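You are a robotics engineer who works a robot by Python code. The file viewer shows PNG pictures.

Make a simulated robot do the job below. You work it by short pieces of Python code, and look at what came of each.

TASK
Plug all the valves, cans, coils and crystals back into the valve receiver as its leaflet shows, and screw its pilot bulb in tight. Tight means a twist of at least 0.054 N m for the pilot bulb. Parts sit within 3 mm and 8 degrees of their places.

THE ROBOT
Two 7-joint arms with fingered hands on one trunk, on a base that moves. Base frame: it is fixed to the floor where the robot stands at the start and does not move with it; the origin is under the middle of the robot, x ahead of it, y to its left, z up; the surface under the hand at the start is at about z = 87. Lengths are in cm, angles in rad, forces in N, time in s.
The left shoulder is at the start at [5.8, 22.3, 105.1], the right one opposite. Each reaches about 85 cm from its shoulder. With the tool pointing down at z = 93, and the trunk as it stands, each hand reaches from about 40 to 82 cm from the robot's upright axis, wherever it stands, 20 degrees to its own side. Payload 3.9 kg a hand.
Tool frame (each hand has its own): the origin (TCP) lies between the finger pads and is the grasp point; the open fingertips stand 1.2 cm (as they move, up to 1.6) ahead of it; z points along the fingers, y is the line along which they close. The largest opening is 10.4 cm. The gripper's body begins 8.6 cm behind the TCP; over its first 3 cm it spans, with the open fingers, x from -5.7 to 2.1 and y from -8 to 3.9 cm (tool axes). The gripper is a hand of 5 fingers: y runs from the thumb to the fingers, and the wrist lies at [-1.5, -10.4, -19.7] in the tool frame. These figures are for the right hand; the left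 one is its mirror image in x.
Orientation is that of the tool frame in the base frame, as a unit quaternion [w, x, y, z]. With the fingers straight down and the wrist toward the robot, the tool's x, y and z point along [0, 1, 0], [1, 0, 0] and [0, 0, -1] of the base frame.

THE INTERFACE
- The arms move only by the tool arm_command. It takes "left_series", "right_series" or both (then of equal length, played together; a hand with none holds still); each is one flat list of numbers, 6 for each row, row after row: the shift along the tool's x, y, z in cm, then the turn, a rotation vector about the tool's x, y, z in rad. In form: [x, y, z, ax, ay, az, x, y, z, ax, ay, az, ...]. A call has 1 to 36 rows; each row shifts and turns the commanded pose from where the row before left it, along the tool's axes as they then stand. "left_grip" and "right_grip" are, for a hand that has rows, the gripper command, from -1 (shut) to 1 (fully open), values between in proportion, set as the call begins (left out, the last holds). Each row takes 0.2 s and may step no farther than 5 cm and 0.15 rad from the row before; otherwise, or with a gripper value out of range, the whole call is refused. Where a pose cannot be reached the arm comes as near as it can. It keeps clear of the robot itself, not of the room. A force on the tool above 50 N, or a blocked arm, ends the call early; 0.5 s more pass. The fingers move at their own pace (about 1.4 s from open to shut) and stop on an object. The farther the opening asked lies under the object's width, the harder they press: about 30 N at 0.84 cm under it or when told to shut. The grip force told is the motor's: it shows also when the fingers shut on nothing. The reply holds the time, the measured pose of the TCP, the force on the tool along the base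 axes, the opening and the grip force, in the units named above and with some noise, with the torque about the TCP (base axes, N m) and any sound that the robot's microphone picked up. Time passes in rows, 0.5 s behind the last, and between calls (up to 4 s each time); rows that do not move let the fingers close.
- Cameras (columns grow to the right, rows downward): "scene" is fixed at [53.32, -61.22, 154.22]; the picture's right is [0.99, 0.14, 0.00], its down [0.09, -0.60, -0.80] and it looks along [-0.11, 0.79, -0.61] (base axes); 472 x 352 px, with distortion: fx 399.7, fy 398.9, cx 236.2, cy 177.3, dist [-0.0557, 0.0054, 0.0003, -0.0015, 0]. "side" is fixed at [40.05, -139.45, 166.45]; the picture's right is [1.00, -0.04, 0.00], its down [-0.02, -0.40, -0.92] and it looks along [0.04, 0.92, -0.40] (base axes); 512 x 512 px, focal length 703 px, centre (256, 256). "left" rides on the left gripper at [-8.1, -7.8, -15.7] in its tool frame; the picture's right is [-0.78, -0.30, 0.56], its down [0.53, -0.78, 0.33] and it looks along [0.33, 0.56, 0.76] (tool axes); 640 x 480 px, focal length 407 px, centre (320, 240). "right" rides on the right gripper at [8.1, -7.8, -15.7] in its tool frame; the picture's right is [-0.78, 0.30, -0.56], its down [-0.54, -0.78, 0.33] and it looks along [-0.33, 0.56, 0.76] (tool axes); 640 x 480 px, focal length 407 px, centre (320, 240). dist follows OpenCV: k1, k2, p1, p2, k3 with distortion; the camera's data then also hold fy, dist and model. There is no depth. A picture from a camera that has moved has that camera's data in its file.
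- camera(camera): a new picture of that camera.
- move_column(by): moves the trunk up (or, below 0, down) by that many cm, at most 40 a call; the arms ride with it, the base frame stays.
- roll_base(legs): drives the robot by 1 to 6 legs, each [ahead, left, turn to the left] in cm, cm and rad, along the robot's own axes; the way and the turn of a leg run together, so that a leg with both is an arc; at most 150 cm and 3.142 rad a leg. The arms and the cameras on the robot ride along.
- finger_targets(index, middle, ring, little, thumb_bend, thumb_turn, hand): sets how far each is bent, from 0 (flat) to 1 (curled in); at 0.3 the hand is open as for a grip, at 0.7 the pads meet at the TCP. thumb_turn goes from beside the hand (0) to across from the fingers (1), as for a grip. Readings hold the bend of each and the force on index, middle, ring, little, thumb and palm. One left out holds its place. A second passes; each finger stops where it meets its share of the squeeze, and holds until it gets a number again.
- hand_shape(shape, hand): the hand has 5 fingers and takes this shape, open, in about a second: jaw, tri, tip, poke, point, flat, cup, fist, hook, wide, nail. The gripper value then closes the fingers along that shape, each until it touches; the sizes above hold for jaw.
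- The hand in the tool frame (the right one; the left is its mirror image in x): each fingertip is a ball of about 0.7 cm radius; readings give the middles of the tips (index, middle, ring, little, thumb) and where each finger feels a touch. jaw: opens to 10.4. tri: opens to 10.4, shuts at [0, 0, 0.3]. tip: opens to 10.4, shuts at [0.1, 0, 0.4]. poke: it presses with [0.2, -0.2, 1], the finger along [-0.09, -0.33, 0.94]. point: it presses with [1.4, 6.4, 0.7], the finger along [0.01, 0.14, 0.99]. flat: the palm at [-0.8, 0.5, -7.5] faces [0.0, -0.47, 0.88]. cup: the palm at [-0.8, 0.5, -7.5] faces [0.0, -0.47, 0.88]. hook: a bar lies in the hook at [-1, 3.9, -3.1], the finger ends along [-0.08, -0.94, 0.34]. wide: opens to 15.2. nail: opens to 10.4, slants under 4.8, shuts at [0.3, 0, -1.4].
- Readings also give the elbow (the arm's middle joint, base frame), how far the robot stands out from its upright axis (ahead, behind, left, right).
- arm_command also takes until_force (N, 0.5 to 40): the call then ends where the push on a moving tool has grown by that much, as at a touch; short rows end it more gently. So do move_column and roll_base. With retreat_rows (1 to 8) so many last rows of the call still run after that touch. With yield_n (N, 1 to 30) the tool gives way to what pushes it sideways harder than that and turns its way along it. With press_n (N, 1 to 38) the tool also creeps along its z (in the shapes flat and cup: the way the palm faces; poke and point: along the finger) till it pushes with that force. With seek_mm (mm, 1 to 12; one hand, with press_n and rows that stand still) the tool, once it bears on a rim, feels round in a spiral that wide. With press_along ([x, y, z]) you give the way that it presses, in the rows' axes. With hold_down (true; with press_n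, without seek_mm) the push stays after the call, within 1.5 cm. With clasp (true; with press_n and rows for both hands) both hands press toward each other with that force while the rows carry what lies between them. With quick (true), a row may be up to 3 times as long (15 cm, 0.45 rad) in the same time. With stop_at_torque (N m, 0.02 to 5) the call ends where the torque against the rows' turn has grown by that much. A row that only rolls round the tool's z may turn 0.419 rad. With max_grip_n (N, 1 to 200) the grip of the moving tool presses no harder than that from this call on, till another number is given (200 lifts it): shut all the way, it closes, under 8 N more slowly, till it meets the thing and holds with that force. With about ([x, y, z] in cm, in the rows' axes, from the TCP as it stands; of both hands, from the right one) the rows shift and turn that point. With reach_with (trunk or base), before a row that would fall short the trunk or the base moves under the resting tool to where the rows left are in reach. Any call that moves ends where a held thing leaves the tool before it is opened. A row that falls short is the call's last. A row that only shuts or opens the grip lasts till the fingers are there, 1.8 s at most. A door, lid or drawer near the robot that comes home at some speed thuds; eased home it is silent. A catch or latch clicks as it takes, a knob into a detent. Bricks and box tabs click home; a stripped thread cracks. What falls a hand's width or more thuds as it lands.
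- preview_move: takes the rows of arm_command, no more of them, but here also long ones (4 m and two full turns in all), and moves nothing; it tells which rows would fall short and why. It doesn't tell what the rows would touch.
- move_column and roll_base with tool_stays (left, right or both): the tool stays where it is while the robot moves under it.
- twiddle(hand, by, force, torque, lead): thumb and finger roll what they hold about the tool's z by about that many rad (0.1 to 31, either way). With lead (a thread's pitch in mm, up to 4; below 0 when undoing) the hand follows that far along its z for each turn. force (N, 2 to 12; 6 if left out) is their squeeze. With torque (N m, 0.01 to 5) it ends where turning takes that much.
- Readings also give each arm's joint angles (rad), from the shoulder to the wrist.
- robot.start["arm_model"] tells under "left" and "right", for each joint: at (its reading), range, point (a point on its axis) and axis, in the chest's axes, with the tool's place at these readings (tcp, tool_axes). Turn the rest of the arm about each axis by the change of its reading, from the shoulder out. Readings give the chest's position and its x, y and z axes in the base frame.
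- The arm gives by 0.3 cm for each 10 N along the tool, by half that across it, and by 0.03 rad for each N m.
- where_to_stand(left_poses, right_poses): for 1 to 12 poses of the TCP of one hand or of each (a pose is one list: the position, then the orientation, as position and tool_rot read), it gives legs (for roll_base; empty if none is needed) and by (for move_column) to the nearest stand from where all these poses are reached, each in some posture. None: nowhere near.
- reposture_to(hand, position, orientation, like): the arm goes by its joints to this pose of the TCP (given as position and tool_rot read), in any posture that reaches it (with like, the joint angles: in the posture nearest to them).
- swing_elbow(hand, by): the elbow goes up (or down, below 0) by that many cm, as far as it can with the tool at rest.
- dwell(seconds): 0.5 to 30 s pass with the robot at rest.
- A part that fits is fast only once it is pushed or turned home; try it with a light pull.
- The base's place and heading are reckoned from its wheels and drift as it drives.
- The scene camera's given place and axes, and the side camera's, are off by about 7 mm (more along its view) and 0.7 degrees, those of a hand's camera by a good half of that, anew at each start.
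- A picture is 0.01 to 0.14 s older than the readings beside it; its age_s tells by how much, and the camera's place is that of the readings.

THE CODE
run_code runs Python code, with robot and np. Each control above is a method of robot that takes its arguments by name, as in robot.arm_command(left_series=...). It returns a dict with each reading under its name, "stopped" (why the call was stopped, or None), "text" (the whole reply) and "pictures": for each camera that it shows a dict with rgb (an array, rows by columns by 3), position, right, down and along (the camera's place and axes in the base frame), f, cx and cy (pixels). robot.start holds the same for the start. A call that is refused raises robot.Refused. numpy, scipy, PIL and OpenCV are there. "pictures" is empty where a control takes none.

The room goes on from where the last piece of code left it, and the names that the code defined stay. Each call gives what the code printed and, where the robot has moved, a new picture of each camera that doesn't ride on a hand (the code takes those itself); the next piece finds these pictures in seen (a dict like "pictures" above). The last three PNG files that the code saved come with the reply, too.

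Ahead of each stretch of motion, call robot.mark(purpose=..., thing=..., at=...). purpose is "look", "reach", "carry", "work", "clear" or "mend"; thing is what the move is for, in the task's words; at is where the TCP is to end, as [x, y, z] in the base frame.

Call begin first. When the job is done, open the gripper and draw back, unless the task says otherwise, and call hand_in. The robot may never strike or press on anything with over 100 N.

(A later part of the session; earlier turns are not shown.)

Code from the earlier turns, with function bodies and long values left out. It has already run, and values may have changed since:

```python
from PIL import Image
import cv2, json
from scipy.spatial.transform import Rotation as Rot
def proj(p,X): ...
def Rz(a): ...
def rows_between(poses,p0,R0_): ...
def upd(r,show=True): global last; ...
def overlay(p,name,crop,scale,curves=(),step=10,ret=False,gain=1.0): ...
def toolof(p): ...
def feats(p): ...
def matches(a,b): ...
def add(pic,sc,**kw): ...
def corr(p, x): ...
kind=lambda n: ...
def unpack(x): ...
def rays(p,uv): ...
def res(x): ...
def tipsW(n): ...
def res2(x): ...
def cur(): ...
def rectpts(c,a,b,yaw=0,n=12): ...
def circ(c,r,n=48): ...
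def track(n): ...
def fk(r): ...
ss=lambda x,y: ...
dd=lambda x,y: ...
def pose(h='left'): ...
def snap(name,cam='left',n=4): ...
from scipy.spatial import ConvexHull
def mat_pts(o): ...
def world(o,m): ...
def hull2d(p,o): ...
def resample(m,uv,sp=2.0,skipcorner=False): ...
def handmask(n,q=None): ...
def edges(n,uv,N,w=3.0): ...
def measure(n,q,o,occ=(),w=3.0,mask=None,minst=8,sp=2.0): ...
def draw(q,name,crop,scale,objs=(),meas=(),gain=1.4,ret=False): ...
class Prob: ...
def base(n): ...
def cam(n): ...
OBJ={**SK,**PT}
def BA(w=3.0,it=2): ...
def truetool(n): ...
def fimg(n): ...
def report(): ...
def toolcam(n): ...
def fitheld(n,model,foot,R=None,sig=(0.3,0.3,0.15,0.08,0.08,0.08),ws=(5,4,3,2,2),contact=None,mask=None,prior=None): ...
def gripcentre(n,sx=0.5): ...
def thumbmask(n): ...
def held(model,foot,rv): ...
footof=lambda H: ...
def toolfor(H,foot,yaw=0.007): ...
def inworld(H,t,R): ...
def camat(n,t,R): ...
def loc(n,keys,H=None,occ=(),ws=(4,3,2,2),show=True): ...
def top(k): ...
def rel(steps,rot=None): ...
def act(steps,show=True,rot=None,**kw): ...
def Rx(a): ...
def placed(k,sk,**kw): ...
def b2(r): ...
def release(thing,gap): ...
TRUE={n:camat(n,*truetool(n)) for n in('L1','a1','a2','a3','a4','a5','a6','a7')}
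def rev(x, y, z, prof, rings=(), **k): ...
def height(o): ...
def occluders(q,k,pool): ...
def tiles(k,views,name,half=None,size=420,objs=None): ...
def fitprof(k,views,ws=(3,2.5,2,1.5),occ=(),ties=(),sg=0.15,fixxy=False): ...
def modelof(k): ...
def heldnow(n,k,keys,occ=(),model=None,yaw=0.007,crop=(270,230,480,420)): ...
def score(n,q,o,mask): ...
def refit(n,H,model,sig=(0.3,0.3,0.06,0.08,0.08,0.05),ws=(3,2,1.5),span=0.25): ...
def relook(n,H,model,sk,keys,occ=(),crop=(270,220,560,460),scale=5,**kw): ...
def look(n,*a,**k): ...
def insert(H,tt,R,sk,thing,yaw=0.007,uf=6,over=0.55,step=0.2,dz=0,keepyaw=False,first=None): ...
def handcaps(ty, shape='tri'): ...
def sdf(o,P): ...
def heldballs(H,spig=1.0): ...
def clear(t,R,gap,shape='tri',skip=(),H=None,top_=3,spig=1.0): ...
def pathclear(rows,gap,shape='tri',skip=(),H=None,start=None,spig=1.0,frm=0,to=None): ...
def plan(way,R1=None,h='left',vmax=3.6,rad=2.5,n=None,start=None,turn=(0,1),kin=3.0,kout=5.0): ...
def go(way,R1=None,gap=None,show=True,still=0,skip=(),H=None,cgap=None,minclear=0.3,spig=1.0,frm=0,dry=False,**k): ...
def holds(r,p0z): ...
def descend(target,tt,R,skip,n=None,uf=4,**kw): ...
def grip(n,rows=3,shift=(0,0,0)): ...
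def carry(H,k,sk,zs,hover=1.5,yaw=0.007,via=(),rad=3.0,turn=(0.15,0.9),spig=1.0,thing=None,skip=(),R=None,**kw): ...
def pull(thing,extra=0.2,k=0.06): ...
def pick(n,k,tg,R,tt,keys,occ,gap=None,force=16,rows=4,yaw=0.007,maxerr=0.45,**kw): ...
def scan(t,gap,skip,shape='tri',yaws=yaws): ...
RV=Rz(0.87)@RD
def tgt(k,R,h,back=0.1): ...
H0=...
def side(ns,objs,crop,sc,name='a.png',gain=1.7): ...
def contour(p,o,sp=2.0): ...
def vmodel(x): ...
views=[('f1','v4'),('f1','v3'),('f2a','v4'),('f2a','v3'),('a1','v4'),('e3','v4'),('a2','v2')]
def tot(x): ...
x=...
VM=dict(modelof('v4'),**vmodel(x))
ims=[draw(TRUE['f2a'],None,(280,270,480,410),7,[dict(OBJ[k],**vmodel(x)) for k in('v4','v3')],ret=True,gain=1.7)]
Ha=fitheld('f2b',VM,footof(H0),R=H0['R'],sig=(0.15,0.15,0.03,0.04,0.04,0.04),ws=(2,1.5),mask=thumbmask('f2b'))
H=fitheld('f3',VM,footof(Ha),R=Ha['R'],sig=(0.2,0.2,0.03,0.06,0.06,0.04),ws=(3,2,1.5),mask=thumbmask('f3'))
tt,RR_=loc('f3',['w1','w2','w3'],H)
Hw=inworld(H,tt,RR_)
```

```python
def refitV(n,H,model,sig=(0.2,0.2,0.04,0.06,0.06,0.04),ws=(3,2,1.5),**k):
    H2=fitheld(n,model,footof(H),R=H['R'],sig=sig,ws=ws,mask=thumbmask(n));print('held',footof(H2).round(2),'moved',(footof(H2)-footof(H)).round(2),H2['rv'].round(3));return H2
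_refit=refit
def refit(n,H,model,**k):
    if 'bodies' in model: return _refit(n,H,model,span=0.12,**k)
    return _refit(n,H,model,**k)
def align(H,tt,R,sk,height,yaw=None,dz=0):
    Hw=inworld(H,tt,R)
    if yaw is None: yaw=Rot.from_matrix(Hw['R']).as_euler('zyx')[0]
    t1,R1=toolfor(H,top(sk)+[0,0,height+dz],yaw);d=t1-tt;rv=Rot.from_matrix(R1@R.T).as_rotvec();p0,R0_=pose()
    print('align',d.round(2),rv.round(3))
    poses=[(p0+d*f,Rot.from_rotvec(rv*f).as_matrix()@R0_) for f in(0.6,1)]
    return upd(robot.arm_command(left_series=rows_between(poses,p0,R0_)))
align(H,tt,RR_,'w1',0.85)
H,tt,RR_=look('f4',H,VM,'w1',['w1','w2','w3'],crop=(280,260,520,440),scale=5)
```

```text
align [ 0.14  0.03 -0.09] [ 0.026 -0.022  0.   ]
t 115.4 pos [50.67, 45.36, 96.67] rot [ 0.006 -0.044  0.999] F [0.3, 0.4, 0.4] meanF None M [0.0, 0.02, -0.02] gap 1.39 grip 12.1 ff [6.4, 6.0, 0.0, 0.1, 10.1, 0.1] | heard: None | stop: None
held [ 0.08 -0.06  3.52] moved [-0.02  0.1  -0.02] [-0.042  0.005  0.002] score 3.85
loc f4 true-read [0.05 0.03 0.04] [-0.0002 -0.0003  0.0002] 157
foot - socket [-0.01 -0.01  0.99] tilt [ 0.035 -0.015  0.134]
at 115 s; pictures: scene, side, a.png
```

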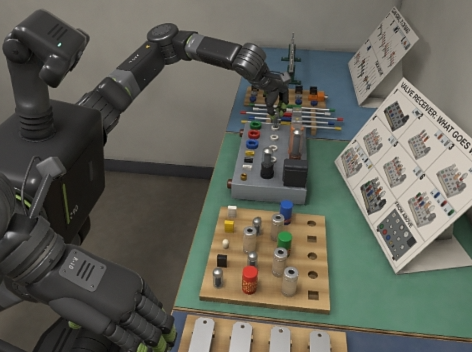

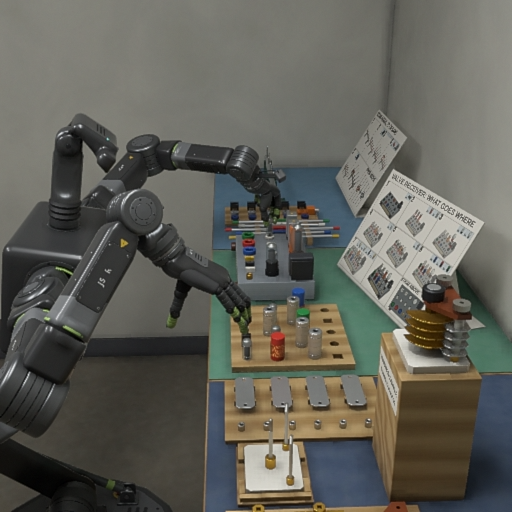

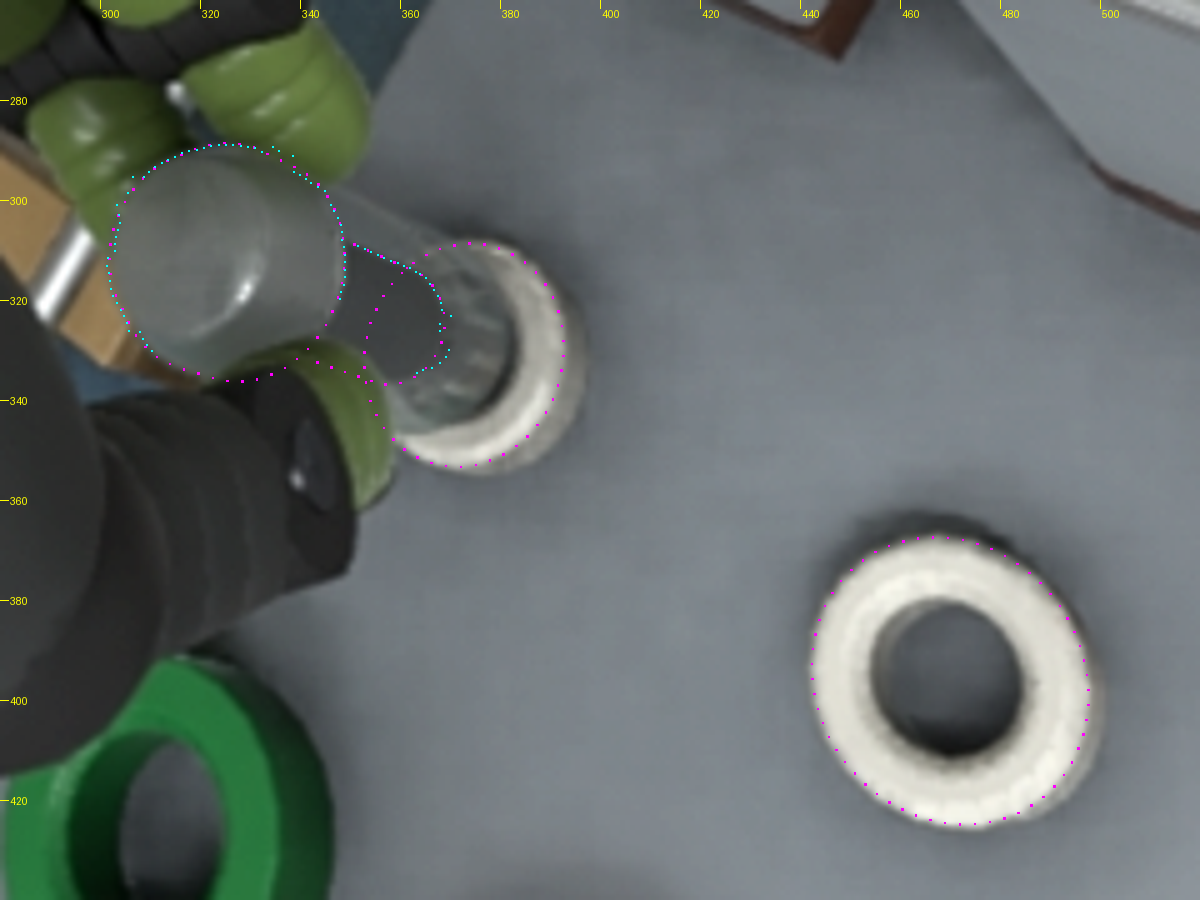

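```python
def push(thing,gapz,uf,over=0.55,step=0.2,lat=(0,0),**kw):
    p0,_=pose();robot.mark(purpose='work',thing=thing,at=list(p0+[lat[0],lat[1],-gapz]));n=int(np.ceil((gapz+over)/step));s_=(gapz+over)/n
    print('seat z (reading)',round(p0[2]-gapz,2))
    return act([(lat[0],lat[1],-s_)]+[(0,0,-s_)]*(n-1),until_force=uf,**kw)
r=push('small valve',0.97,10,lat=(0.02,0.03))
H,tt,RR_=look('f5',H,VM,'w1',['w1','w2','w3'],crop=(280,260,520,440),scale=5,sig=(0.2,0.2,0.1,0.06,0.06,0.04))
```

```text
seat z (reading) 95.7
t 117.9 pos [50.79, 45.38, 95.88] rot [ 0.003 -0.053  0.999] F [-0.3, -0.6, 2.8] meanF None M [0.01, 0.03, -0.01] gap 1.4 grip 12.4 ff [6.6, 5.6, 0.0, 0.0, 11.5, 0.1] | heard: snap | stop: stopped in row 8 (left hand): the force on the tool changed by as much as was asked; the commanded pose now lies on the row's line, as far along as the tool got
held [ 0.16 -0.11  3.48] moved [ 0.08 -0.05 -0.04] [ 0.027  0.021 -0.004] score 3.95
loc f5 true-read [0.02 0.08 0.03] [ 0.0001 -0.0002 -0.0002] 153
foot - socket [0.01 0.06 0.23] tilt [0.027 0.009 0.137]
at 118 s; pictures: scene, side, a.png
```

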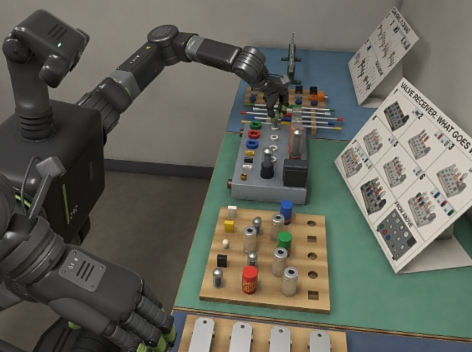

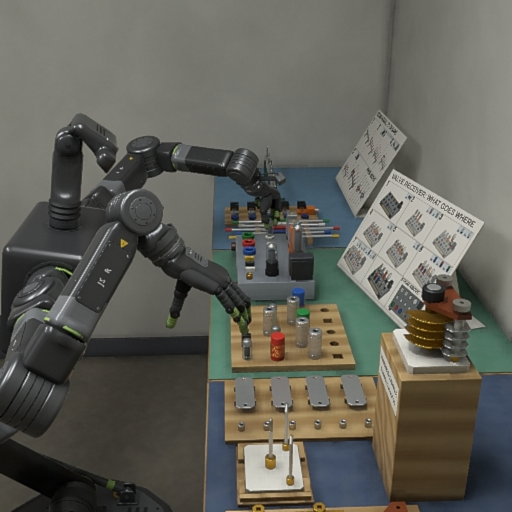

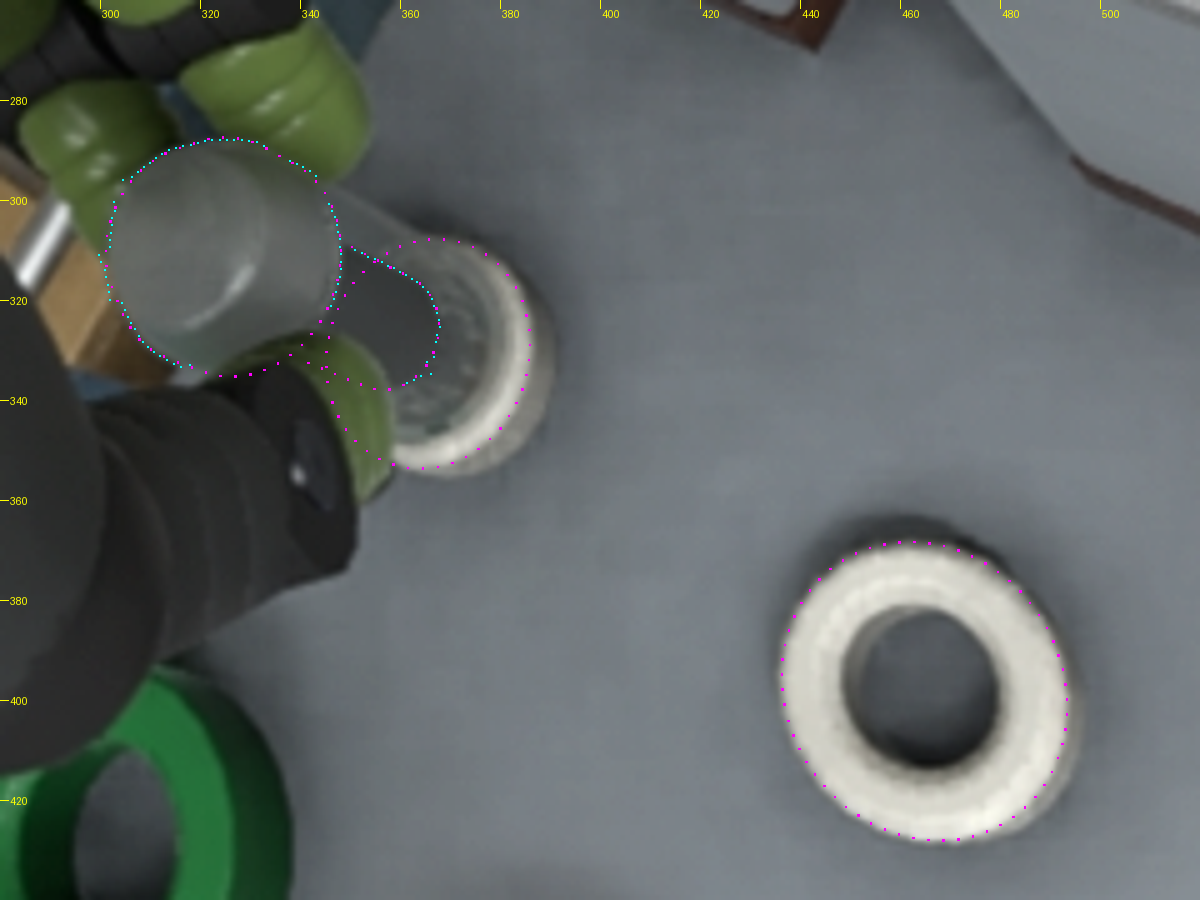

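```python
robot.mark(purpose='work',thing='small valve',at=list(pose()[0]-[0,0,0.2]))
r=act([(0,0,-0.15)]*3+[(0,0,0)]*3)
H,tt,RR_=look('f6',H,VM,'w1',['w1','w2','w3'],crop=(280,260,520,440),scale=5,sig=(0.2,0.2,0.1,0.06,0.06,0.04))
side(['f5','f6'],[[],[]],(325,290,405,365),9,'b.png')
```

```text
t 119.1 pos [50.82, 45.49, 95.89] rot [ 0.    -0.056  0.999] F [1.5, 0.1, 8.2] meanF [0.72, 0.22, 8.9] M [-0.03, -0.02, -0.04] gap 1.57 grip 12.0 ff [9.6, 6.6, 0.0, 0.1, 12.2, 0.0] | heard: None | stop: None
held [ 0.16 -0.14  3.41] moved [ 0.   -0.02 -0.07] [ 0.016 -0.008 -0.002] score 3.88
loc f6 true-read [-0.01 -0.08 -0.01] [-0.0003 -0.0001 -0.0007] 156
foot - socket [ 0.01 -0.01  0.27] tilt [0.008 0.009 0.138]
at 119 s; pictures: scene, side, a.png, b.png
```

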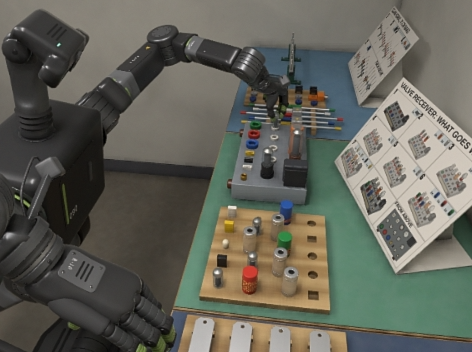

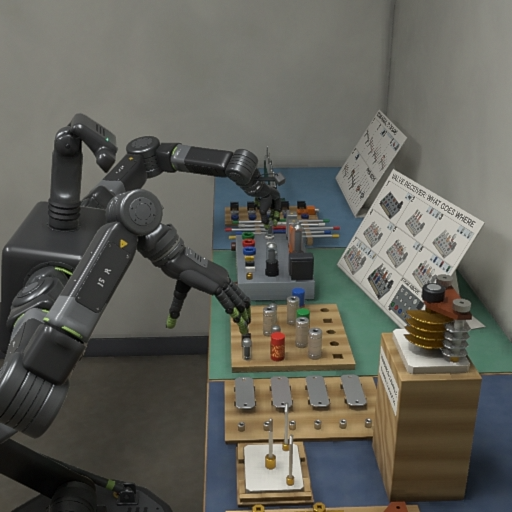

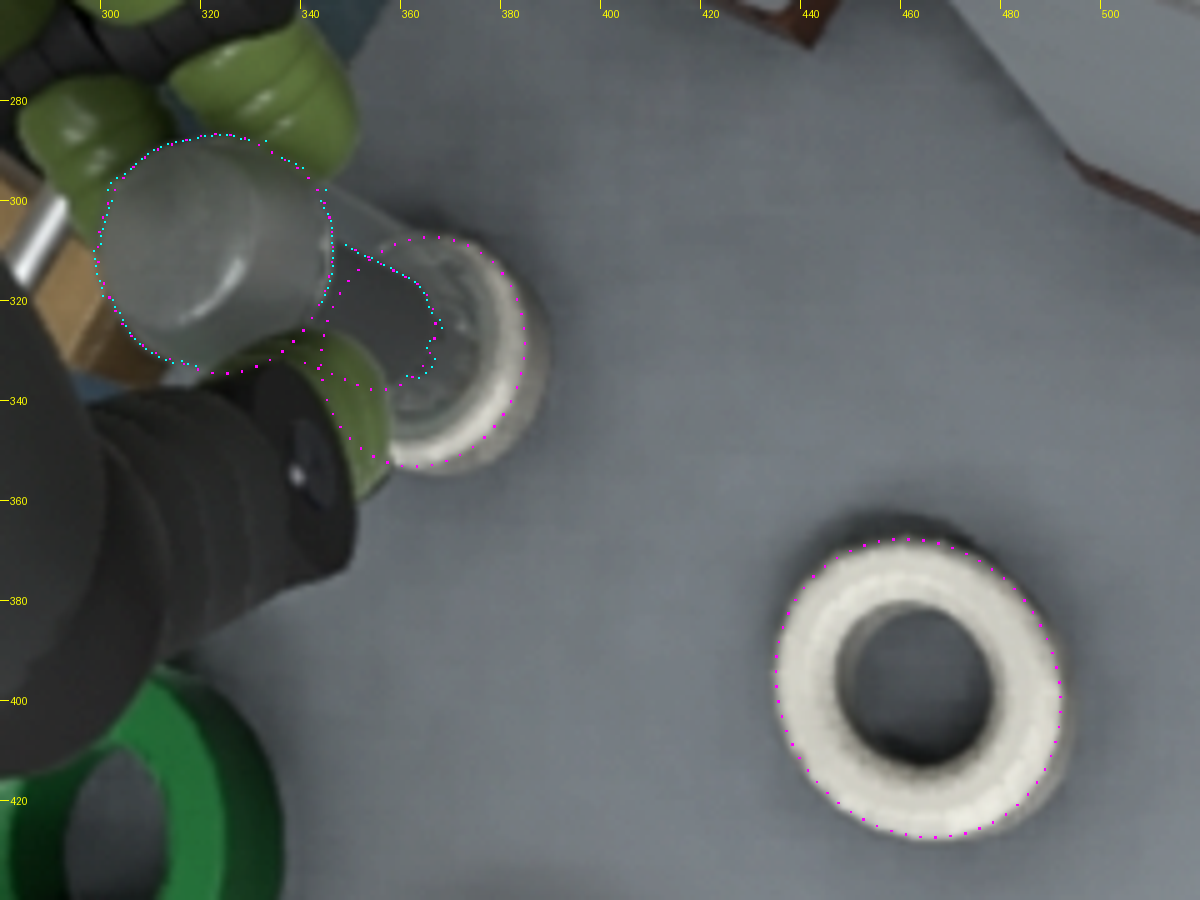

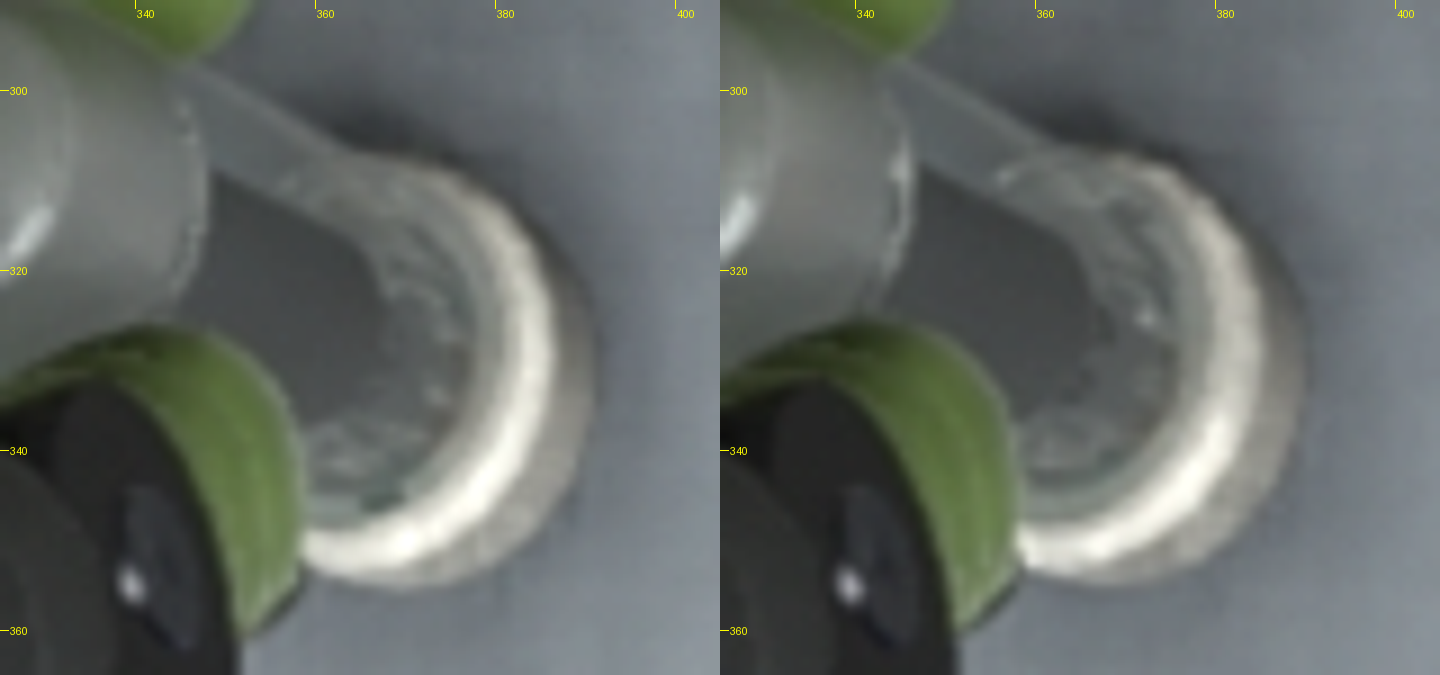

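```python
assert pull('small valve')
placed('v4','w1');OBJ['v4']['z']+=0.22
for k in('v1','v2','v3','v4'): OBJ[k].update(bodies=VM['bodies'],rings=[])
release('small valve',2.9)
tg=tgt('v3',RV,3.65,0.1)
robot.mark(purpose='reach',thing='small valve',at=list(tg))
p0,_=pose()
r=go([p0+[0,0,4.5],(46.5,31,102),(45.7,20,101.8),tg+[0,0,8.5],tg+[0,0,3.8]],RV,rad=[1.8,5,5,4],turn=(0.2,0.9),skip=['v4'])
snap('g1');tt,RR_=loc('g1',['v3','blue','sh4','sh3','green'],occ=['sh3','sh4'])
draw(camat('g1',tt,RR_),'a.png',(250,150,640,480),3,[OBJ[k] for k in ('v3','blue','sh4','sh3','green')])
```

```text
pull: d 0.69 dz 0.12 F [2.0, -0.9, -1.8] meanF [1.1, -0.81, -0.4] heard None None
pull: d 0.08 dz 0.16 F [0.1, -0.9, -4.5] meanF [0.56, -0.8, -3.47] heard None None
t 123.5 pos [50.76, 45.41, 96.06] rot [ 0.003 -0.05   1.001] F [1.0, -0.5, -0.4] meanF [0.19, 0.01, -0.13] M [-0.02, 0.0, 0.02] gap 3.11 grip 0.0 ff [0.0, 0.1, 0.1, 0.1, 0.0, 0.1] | heard: None | stop: None
rows 18 clear [(1.24, 'sh4', 17), (1.4, 'blkv', 9), (1.59, 'sh3', 17), (1.83, 'ifB', 0)]
t 128.2 pos [49.02, 3.74, 94.9] rot [0.007 0.004 0.868] F [0.4, 0.2, 0.0] meanF None M [0.02, 0.03, -0.02] gap 3.12 grip 0.1 ff [0.0, 0.1, 0.0, 0.0, 0.0, 0.0] | heard: None | stop: None
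loc g1 true-read [ 0.01  0.09 -0.06] [0.0011 0.0001 0.0023] 370
at 128 s; pictures: scene, side, a.png
```

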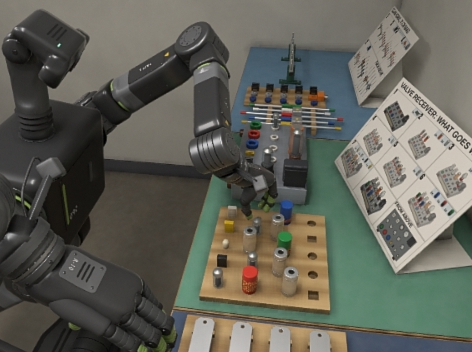

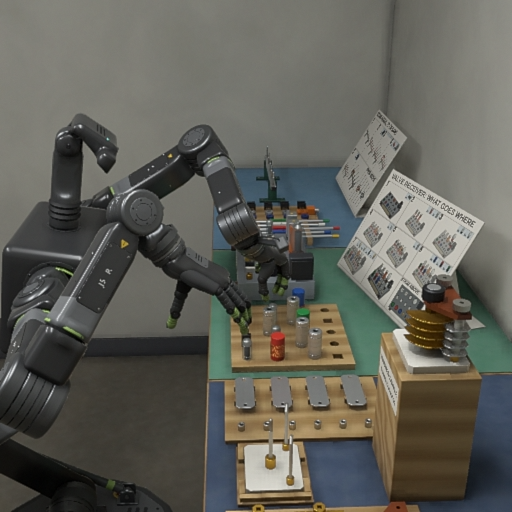

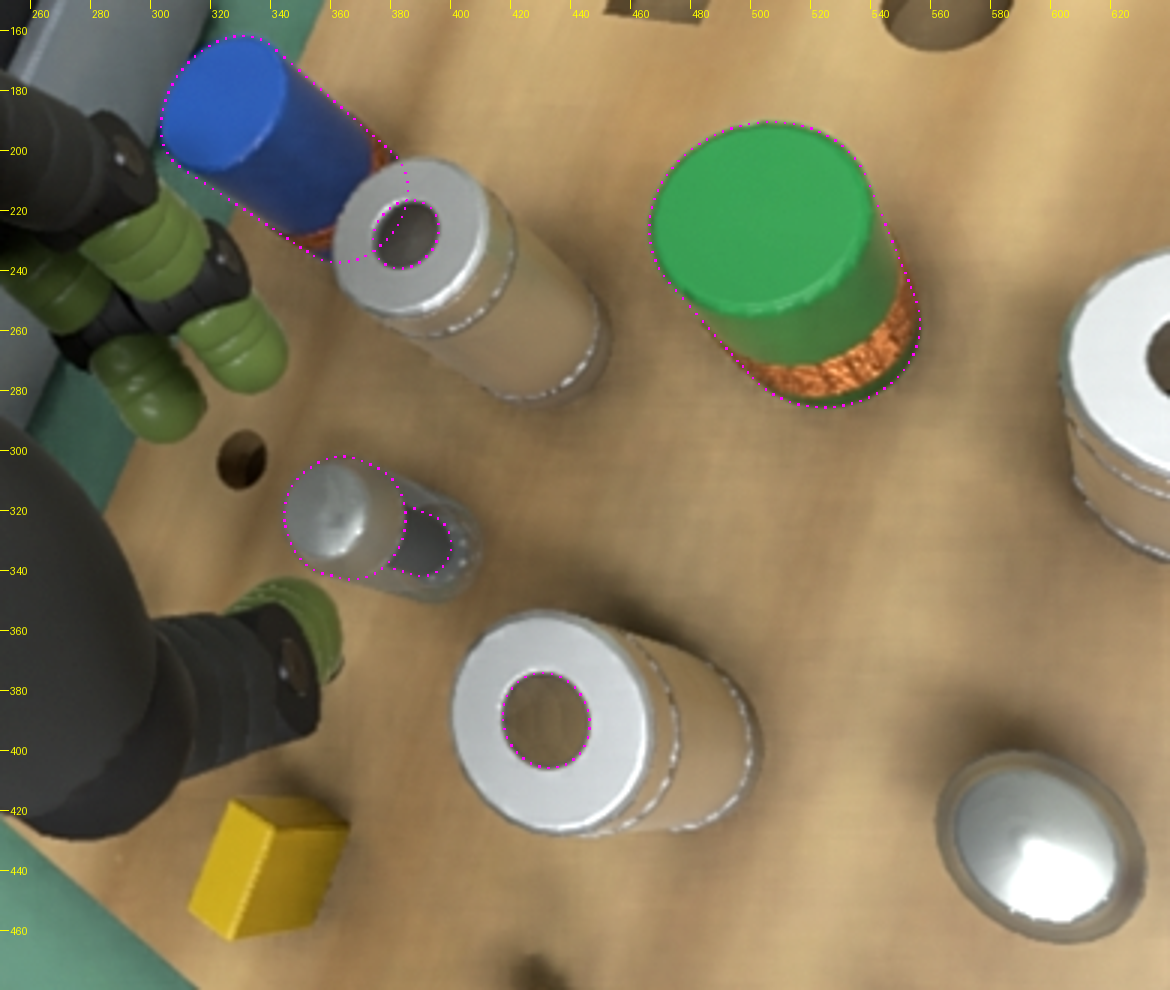

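```python
TRUE['g1']=camat('g1',tt,RR_)
import functools
pull=functools.partial(pull,extra=0.22,k=0.065) if not isinstance(pull,functools.partial) else pull
H=pick('g2','v3',tg,RV,tt,['sh3','sh4','green'],['sh3','sh4'],force=12,rows=5)
```

```text
rows 6 clear [(0.69, 'sh3', 4), (0.82, 'sh4', 2), (2.27, 'blue', 5), (2.63, 'board', 5)]
t 130.2 pos [48.98, 3.84, 91.1] rot [-0.001 -0.004  0.867] F [-0.6, 0.2, -0.3] meanF None M [0.0, -0.01, -0.01] gap 3.12 grip 0.1 ff [0.0, 0.1, 0.1, 0.1, 0.0, 0.0] | heard: None | stop: None
loc g2a true-read [-0.02  0.04  0.1 ] [ 0.0005 -0.0001  0.0022] 336
to go [ 0.11 -0.02 -0.07]
t 131.6 pos [48.93, 4.0, 91.0] rot [-0.001 -0.004  0.867] F [0.3, 1.4, -0.1] meanF [0.03, -0.06, 0.05] M [0.0, -0.01, 0.0] gap 1.18 grip 8.1 ff [3.1, 1.9, 0.0, 0.0, 4.9, 0.0] | heard: None | stop: None
tips [[-0.91, 1.2, 0.49], [0.93, 1.14, 0.38], [2.55, -0.65, -5.61], [3.62, -0.85, -6.33], [0.01, -1.7, 0.33]] [[-0.63, 0.74, 0.54], [0.55, 0.67, 0.44], None, None, [-0.03, -1.24, 0.34]]
loc g2b true-read [ 0.1  -0.01  0.12] [-0.     -0.0007  0.0018] 271
foot expected [-0.11  0.02  3.64] fit [-0.03  0.02  3.63] [-0.057  0.014 -0.001]
at 132 s; pictures: scene, side, b.png
```

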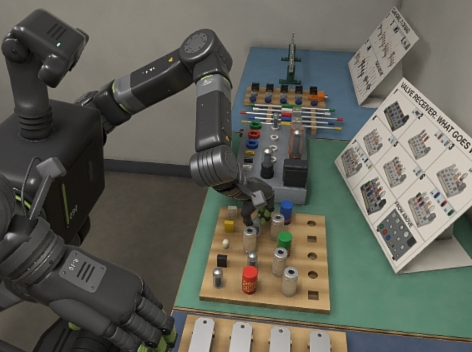

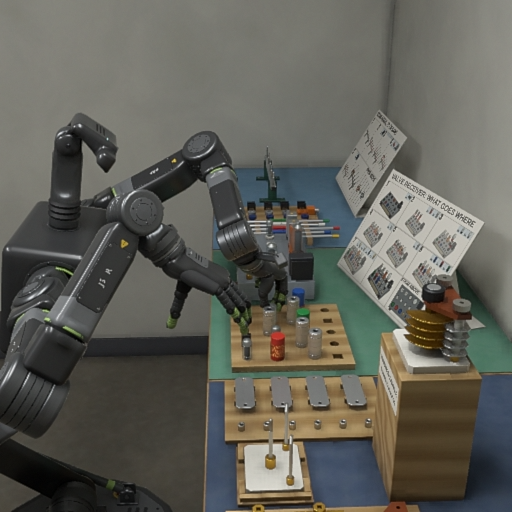

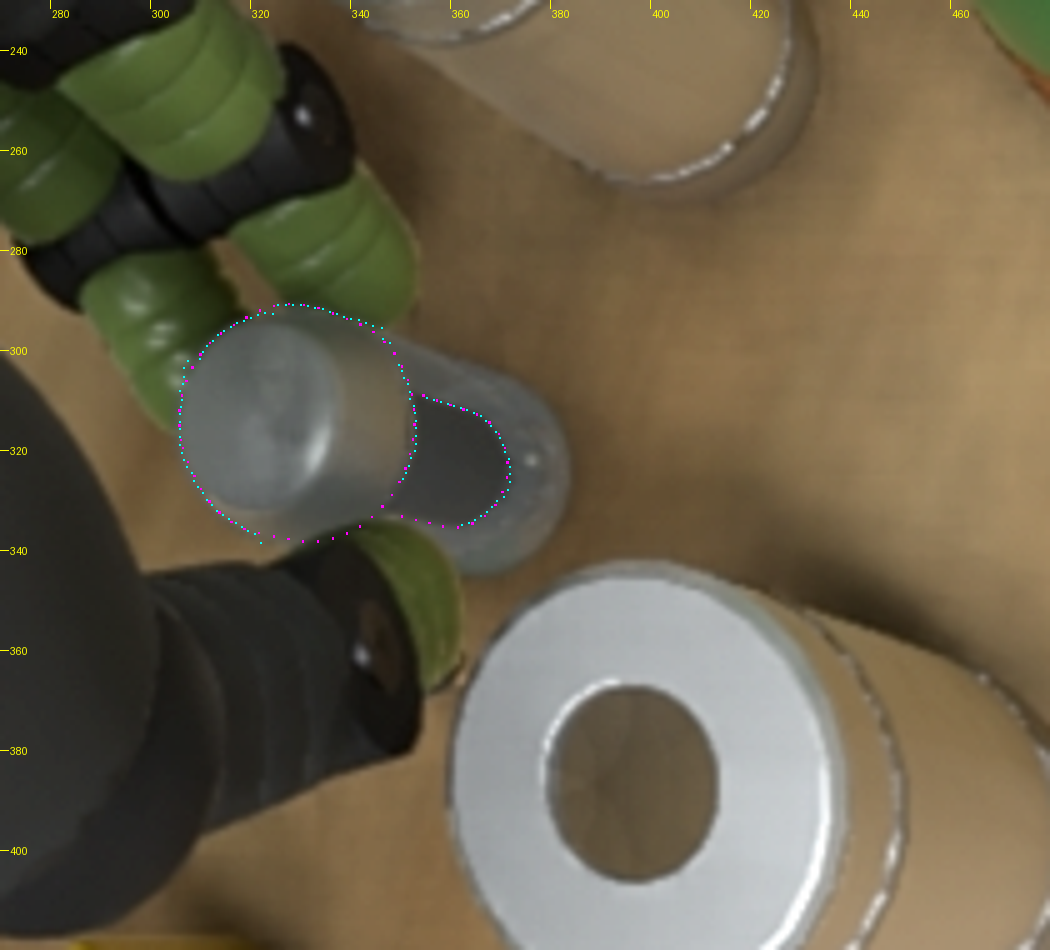

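```python
Hn=dict(H,R=Rot.from_rotvec([0.03,0,0]).as_matrix()@H['R'])
r=carry(Hn,'v3','w2',100,hover=1.55,yaw=0.13,via=[(45.7,20,102),(47.3,31,101.7)],rad=[2.5,5,4,3],spig=0.85,thing='small valve',minclear=0.45)
H,tt,RR_=look('g3',Hn,VM,'w2',['w2','w3','w4'],crop=(270,240,640,480),scale=4)
```

```text
rows 18 clear [(0.7, 'w2', 17), (1.0, 'sh4', 0), (1.15, 'sh3', 0), (1.38, 'chassis', 17)]
t 136.4 pos [51.07, 39.83, 97.48] rot [-0.028  0.019  0.989] F [-0.7, -0.9, 0.0] meanF None M [-0.03, -0.02, 0.0] gap 1.03 grip 8.2 ff [6.2, 4.2, 0.0, 0.1, 7.7, 0.0] | heard: None | stop: None
held [-0.08 -0.03  3.59] moved [-0.05 -0.05 -0.04] [-0.009 -0.011 -0.001] score 3.91
loc g3 true-read [-0.11 -0.04  0.01] [0.0003 0.0003 0.0014] 159
foot - socket [ 0.19 -0.1   1.7 ] tilt [-0.002 -0.008  0.131]
at 136 s; pictures: scene, side, a.png
```

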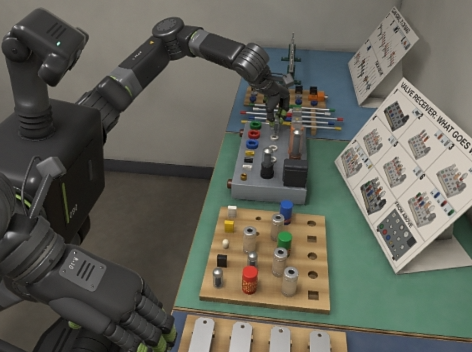

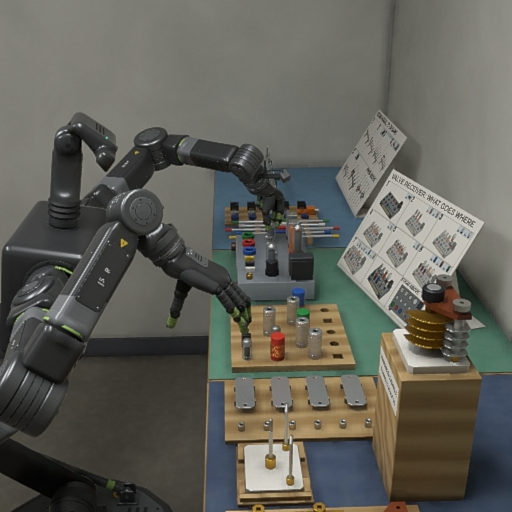

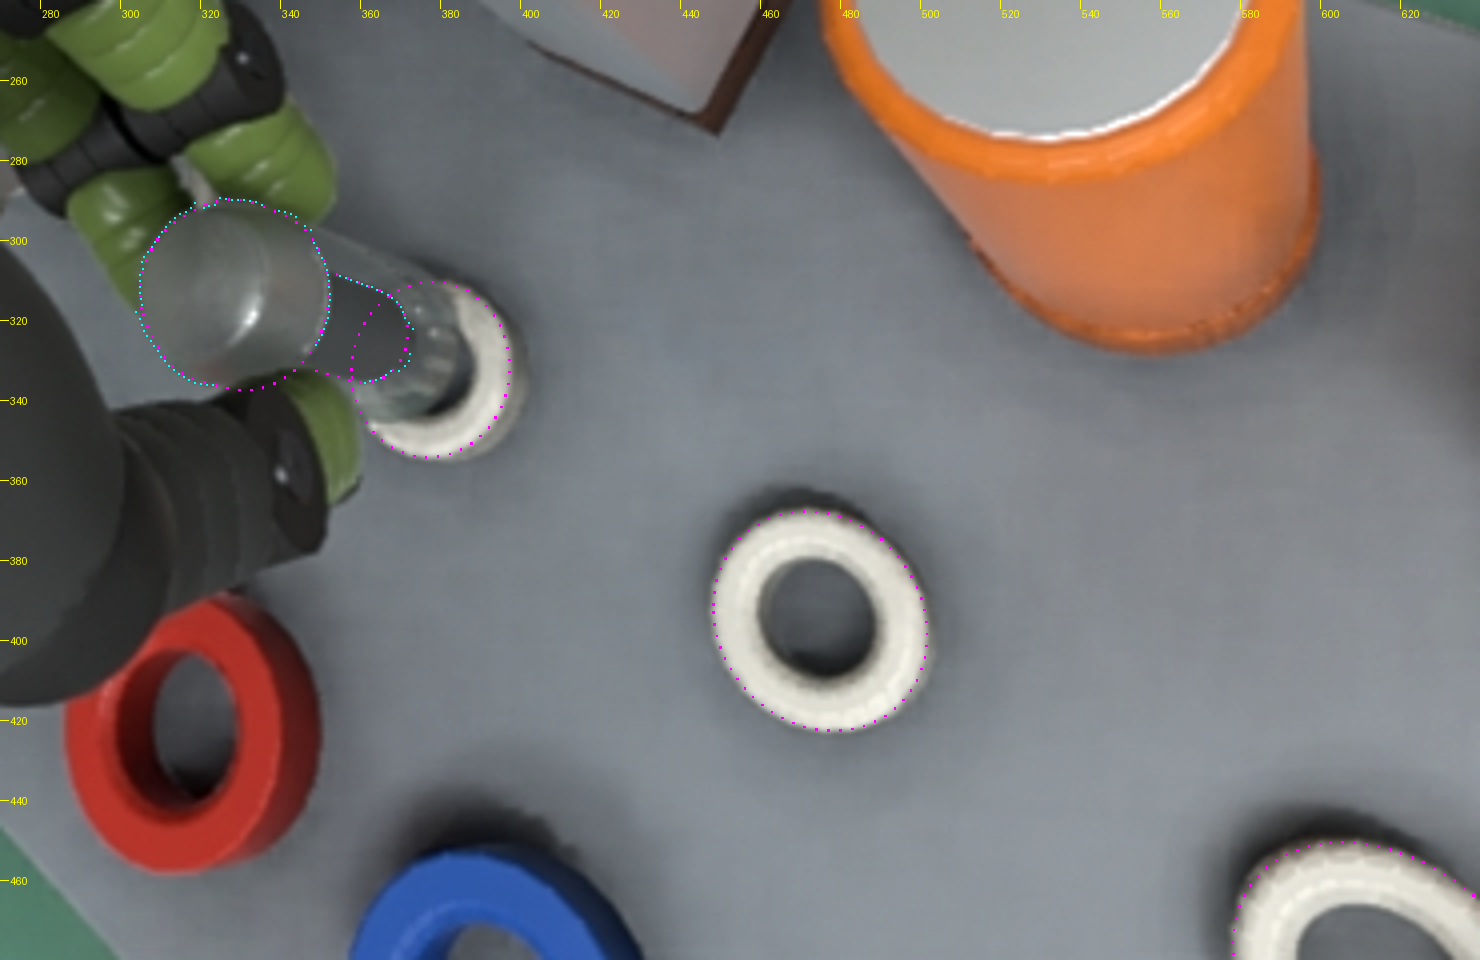

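```python
def finish(n,H,tt,R,model,sk,keys,thing,h1,uf,dz=0,tol=0.14,over=0.55,crop=(280,260,520,440),gripn=None,yaw=None,occ=()):
    align(H,tt,R,sk,h1,yaw=yaw)
    H,tt,R=look(n+'a',H,model,sk,keys,occ,crop=crop,scale=5)
    e=footof(inworld(H,tt,R))-top(sk)
    assert np.hypot(e[0],e[1])<0.3,'off'
    lat=-e[:2]*0.8 if np.hypot(e[0],e[1])>0.05 else (0,0)
    kw=dict(left_grip=-1,max_grip_n=gripn) if gripn else {}
    r=push(thing,e[2]-dz,uf,over=over,lat=lat,**kw)
    H,tt,R=look(n+'b',H,model,sk,keys,occ,crop=crop,scale=5,sig=(0.2,0.2,0.1,0.06,0.06,0.04))
    return r,H,tt,R
r,H,tt,RR_=finish('g4',H,tt,RR_,VM,'w2',['w2','w3','w4'],'small valve',1.1,10,dz=0.2,gripn=13)
```

```text
align [-0.16  0.09 -0.6 ] [ 0.002  0.008 -0.   ]
t 137.2 pos [50.83, 39.72, 96.92] rot [-0.027  0.027  0.992] F [-0.4, 0.1, -0.5] meanF None M [0.0, -0.01, -0.02] gap 1.03 grip 8.4 ff [6.2, 4.3, 0.0, 0.0, 7.7, 0.0] | heard: None | stop: None
held [-0.1  -0.06  3.55] moved [-0.02 -0.03 -0.04] [ 0.004 -0.001 -0.   ] score 3.8
loc g4a true-read [-0.04  0.12 -0.05] [ 0.0006  0.0001 -0.0006] 159
foot - socket [-0.   -0.09  1.13] tilt [-0.007 -0.     0.133]
seat z (reading) 95.99
t 139.4 pos [50.83, 39.89, 95.79] rot [-0.025  0.022  0.99 ] F [-0.8, 0.2, 6.7] meanF None M [-0.05, 0.02, -0.01] gap 1.22 grip 13.0 ff [9.0, 6.7, 0.1, 0.0, 13.6, 0.0] | heard: snap | stop: None
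held [-0.04 -0.05  3.44] moved [ 0.07  0.02 -0.11] [-0.009  0.023 -0.002] score 3.75
loc g4b true-read [-0.01  0.07  0.  ] [ 0.0005 -0.0001  0.0003] 156
foot - socket [-0.01  0.1   0.16] tilt [0.016 0.01  0.133]
at 139 s; pictures: scene, side, a.png
```

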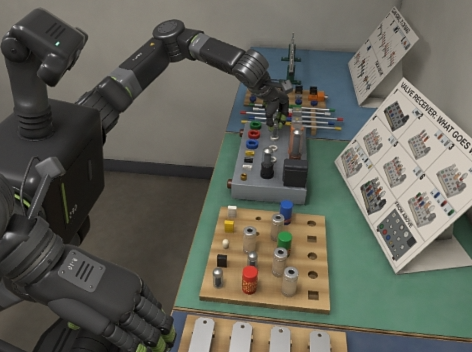

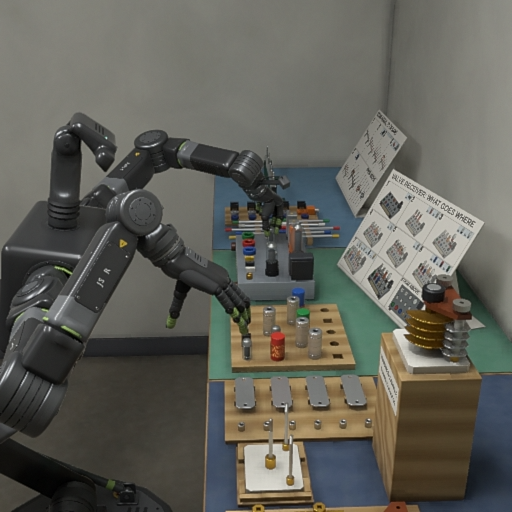

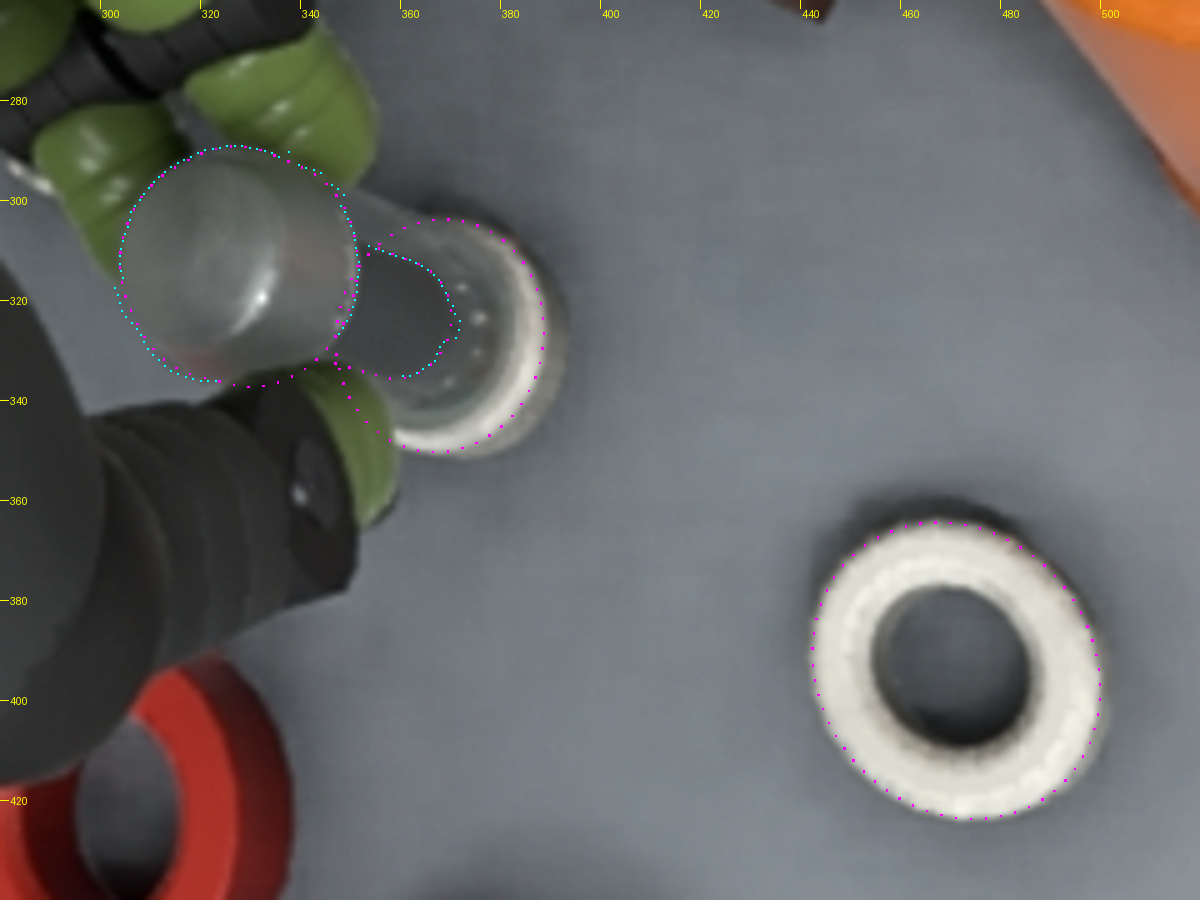

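```python
assert pull('small valve')
placed('v3','w2');OBJ['v3']['z']+=0.2
release('small valve',2.65)
tg=tgt('v2',RV,3.7,0.15)
print(scan(tg,2.8,['v2','board'],yaws=[0.7,0.8,0.87,0.95,1.0]))
robot.mark(purpose='reach',thing='small valve',at=list(tg))
p0,_=pose()
r=go([p0+[0,0,4.5],(46.3,29,102),(45.7,19,101.8),tg+[0,0,8],tg+[0,0,3.9]],RV,rad=[1.8,4,4,3.5],turn=(0.2,0.9),skip=['v3'])
snap('h1');tt,RR_=loc('h1',['v2','sh1','sh2','red','green'],occ=['red','sh2'])
draw(camat('h1',tt,RR_),'a.png',(250,150,640,480),3,[OBJ[k] for k in ('v2','sh1','sh2','red','green')])
```

```text
pull: d 0.66 dz 0.14 F [0.6, 0.0, -4.1] meanF [-0.37, -0.07, -2.69] heard None None
t 142.3 pos [50.78, 40.05, 96.15] rot [-0.025  0.025  0.992] F [0.0, 0.2, 0.2] meanF [0.27, 0.15, -1.19] M [0.0, 0.02, 0.02] gap 2.72 grip 0.1 ff [0.1, 0.0, 0.1, 0.0, 0.1, 0.1] | heard: None | stop: None
  0.7   0.8   0.7   0.7   0.6
rows 20 clear [(0.82, 'v4', 0), (1.18, 'ifB', 0), (1.61, 'blkv', 8), (1.75, 'sh3', 19)]
t 147.5 pos [49.32, -6.9, 94.64] rot [ 0.003 -0.003  0.873] F [0.2, -1.1, -0.2] meanF None M [0.0, -0.02, 0.02] gap 2.72 grip 0.0 ff [0.1, 0.0, 0.0, 0.1, 0.1, 0.1] | heard: None | stop: None
loc h1 true-read [0.01 0.07 0.13] [ 0.0024 -0.0007  0.0002] 356
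at 147 s; pictures: scene, side, a.png
```

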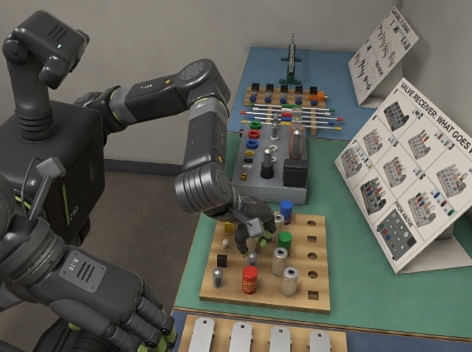

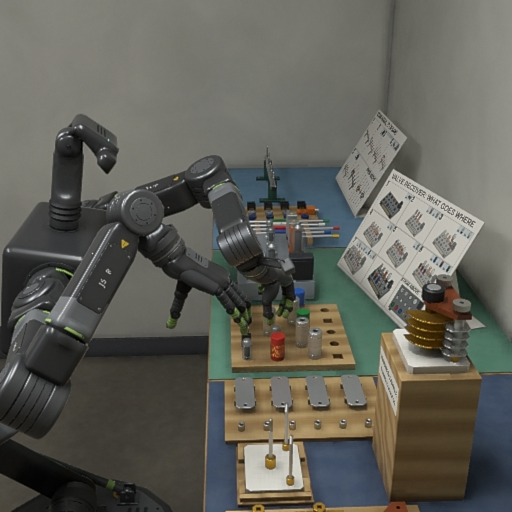

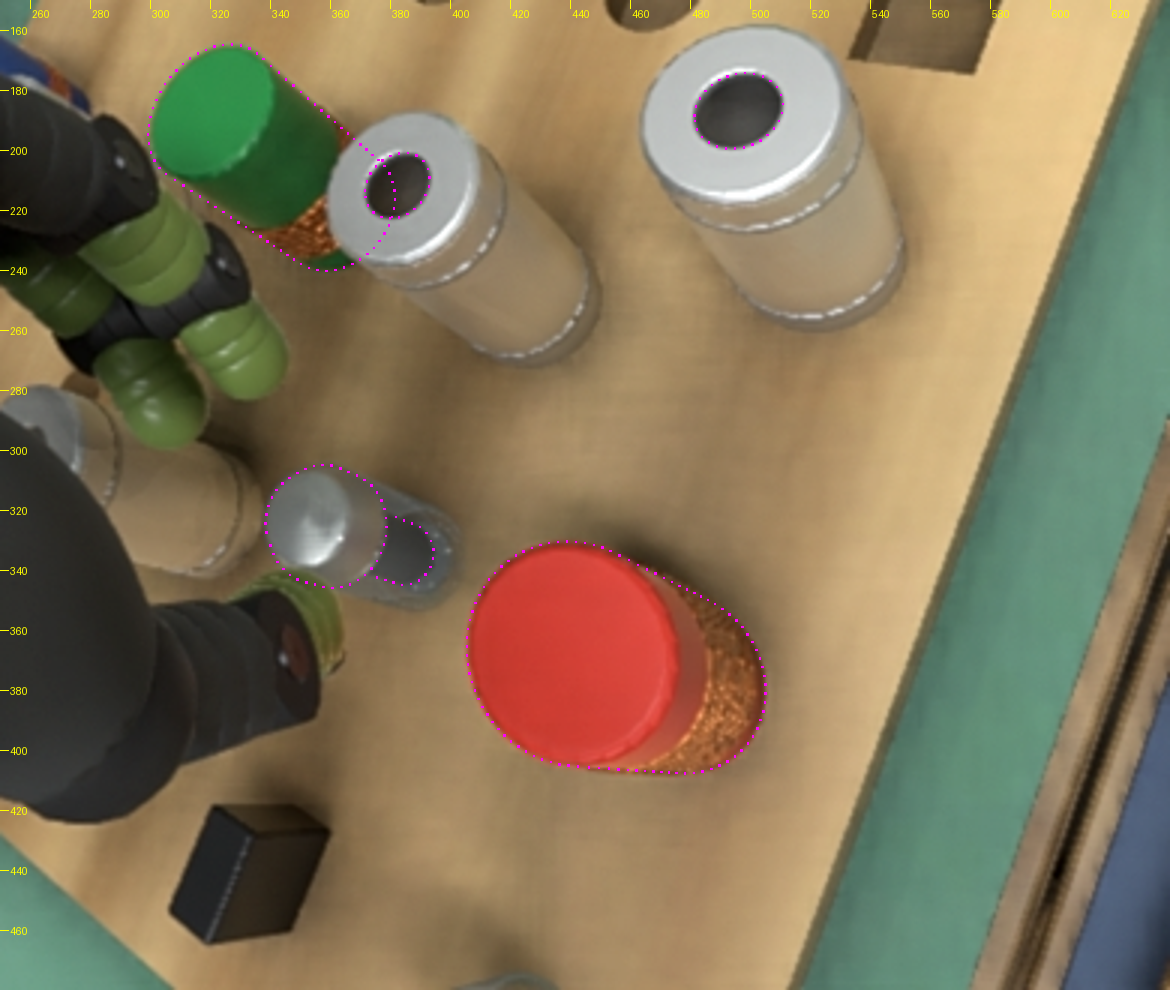

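```python
TRUE['h1']=camat('h1',tt,RR_)
H=pick('h2','v2',tg,RV,tt,['sh1','sh2','red'],['red','sh2'],force=13,rows=5)
```

```text
rows 6 clear [(0.6, 'sh3', 5), (1.16, 'red', 4), (1.3, 'sh2', 5), (2.31, 'green', 5)]
t 149.4 pos [48.87, -6.47, 91.27] rot [-0.003  0.003  0.867] F [-0.1, -0.5, 0.6] meanF None M [0.01, -0.01, 0.0] gap 2.72 grip 0.0 ff [0.1, 0.0, 0.1, 0.0, 0.1, 0.0] | heard: None | stop: None
loc h2a true-read [ 0.15 -0.02 -0.05] [ 0.0014 -0.     -0.0005] 321
to go [ 0.09 -0.11 -0.04]
t 150.9 pos [49.06, -6.58, 91.21] rot [-0.003  0.003  0.867] F [0.4, -0.2, 0.1] meanF [0.04, 0.16, 0.46] M [0.03, -0.06, 0.0] gap 1.31 grip 12.2 ff [6.1, 4.4, 0.0, 0.0, 10.5, 0.0] | heard: None | stop: None
tips [[-0.87, 1.47, 0.39], [0.88, 1.38, 0.25], [2.46, -0.7, -5.95], [3.68, -0.7, -6.56], [0.04, -1.35, 0.29]] [[-0.57, 1.04, 0.4], [0.54, 0.95, 0.27], None, None, [-0.08, -0.86, 0.31]]
loc h2b true-read [-0.02 -0.03  0.01] [ 0.0013 -0.0007 -0.0013] 254
foot expected [-0.04  0.22  3.74] fit [0.   0.18 3.76] [ 0.016  0.001 -0.001]
at 151 s; pictures: scene, side, b.png
```

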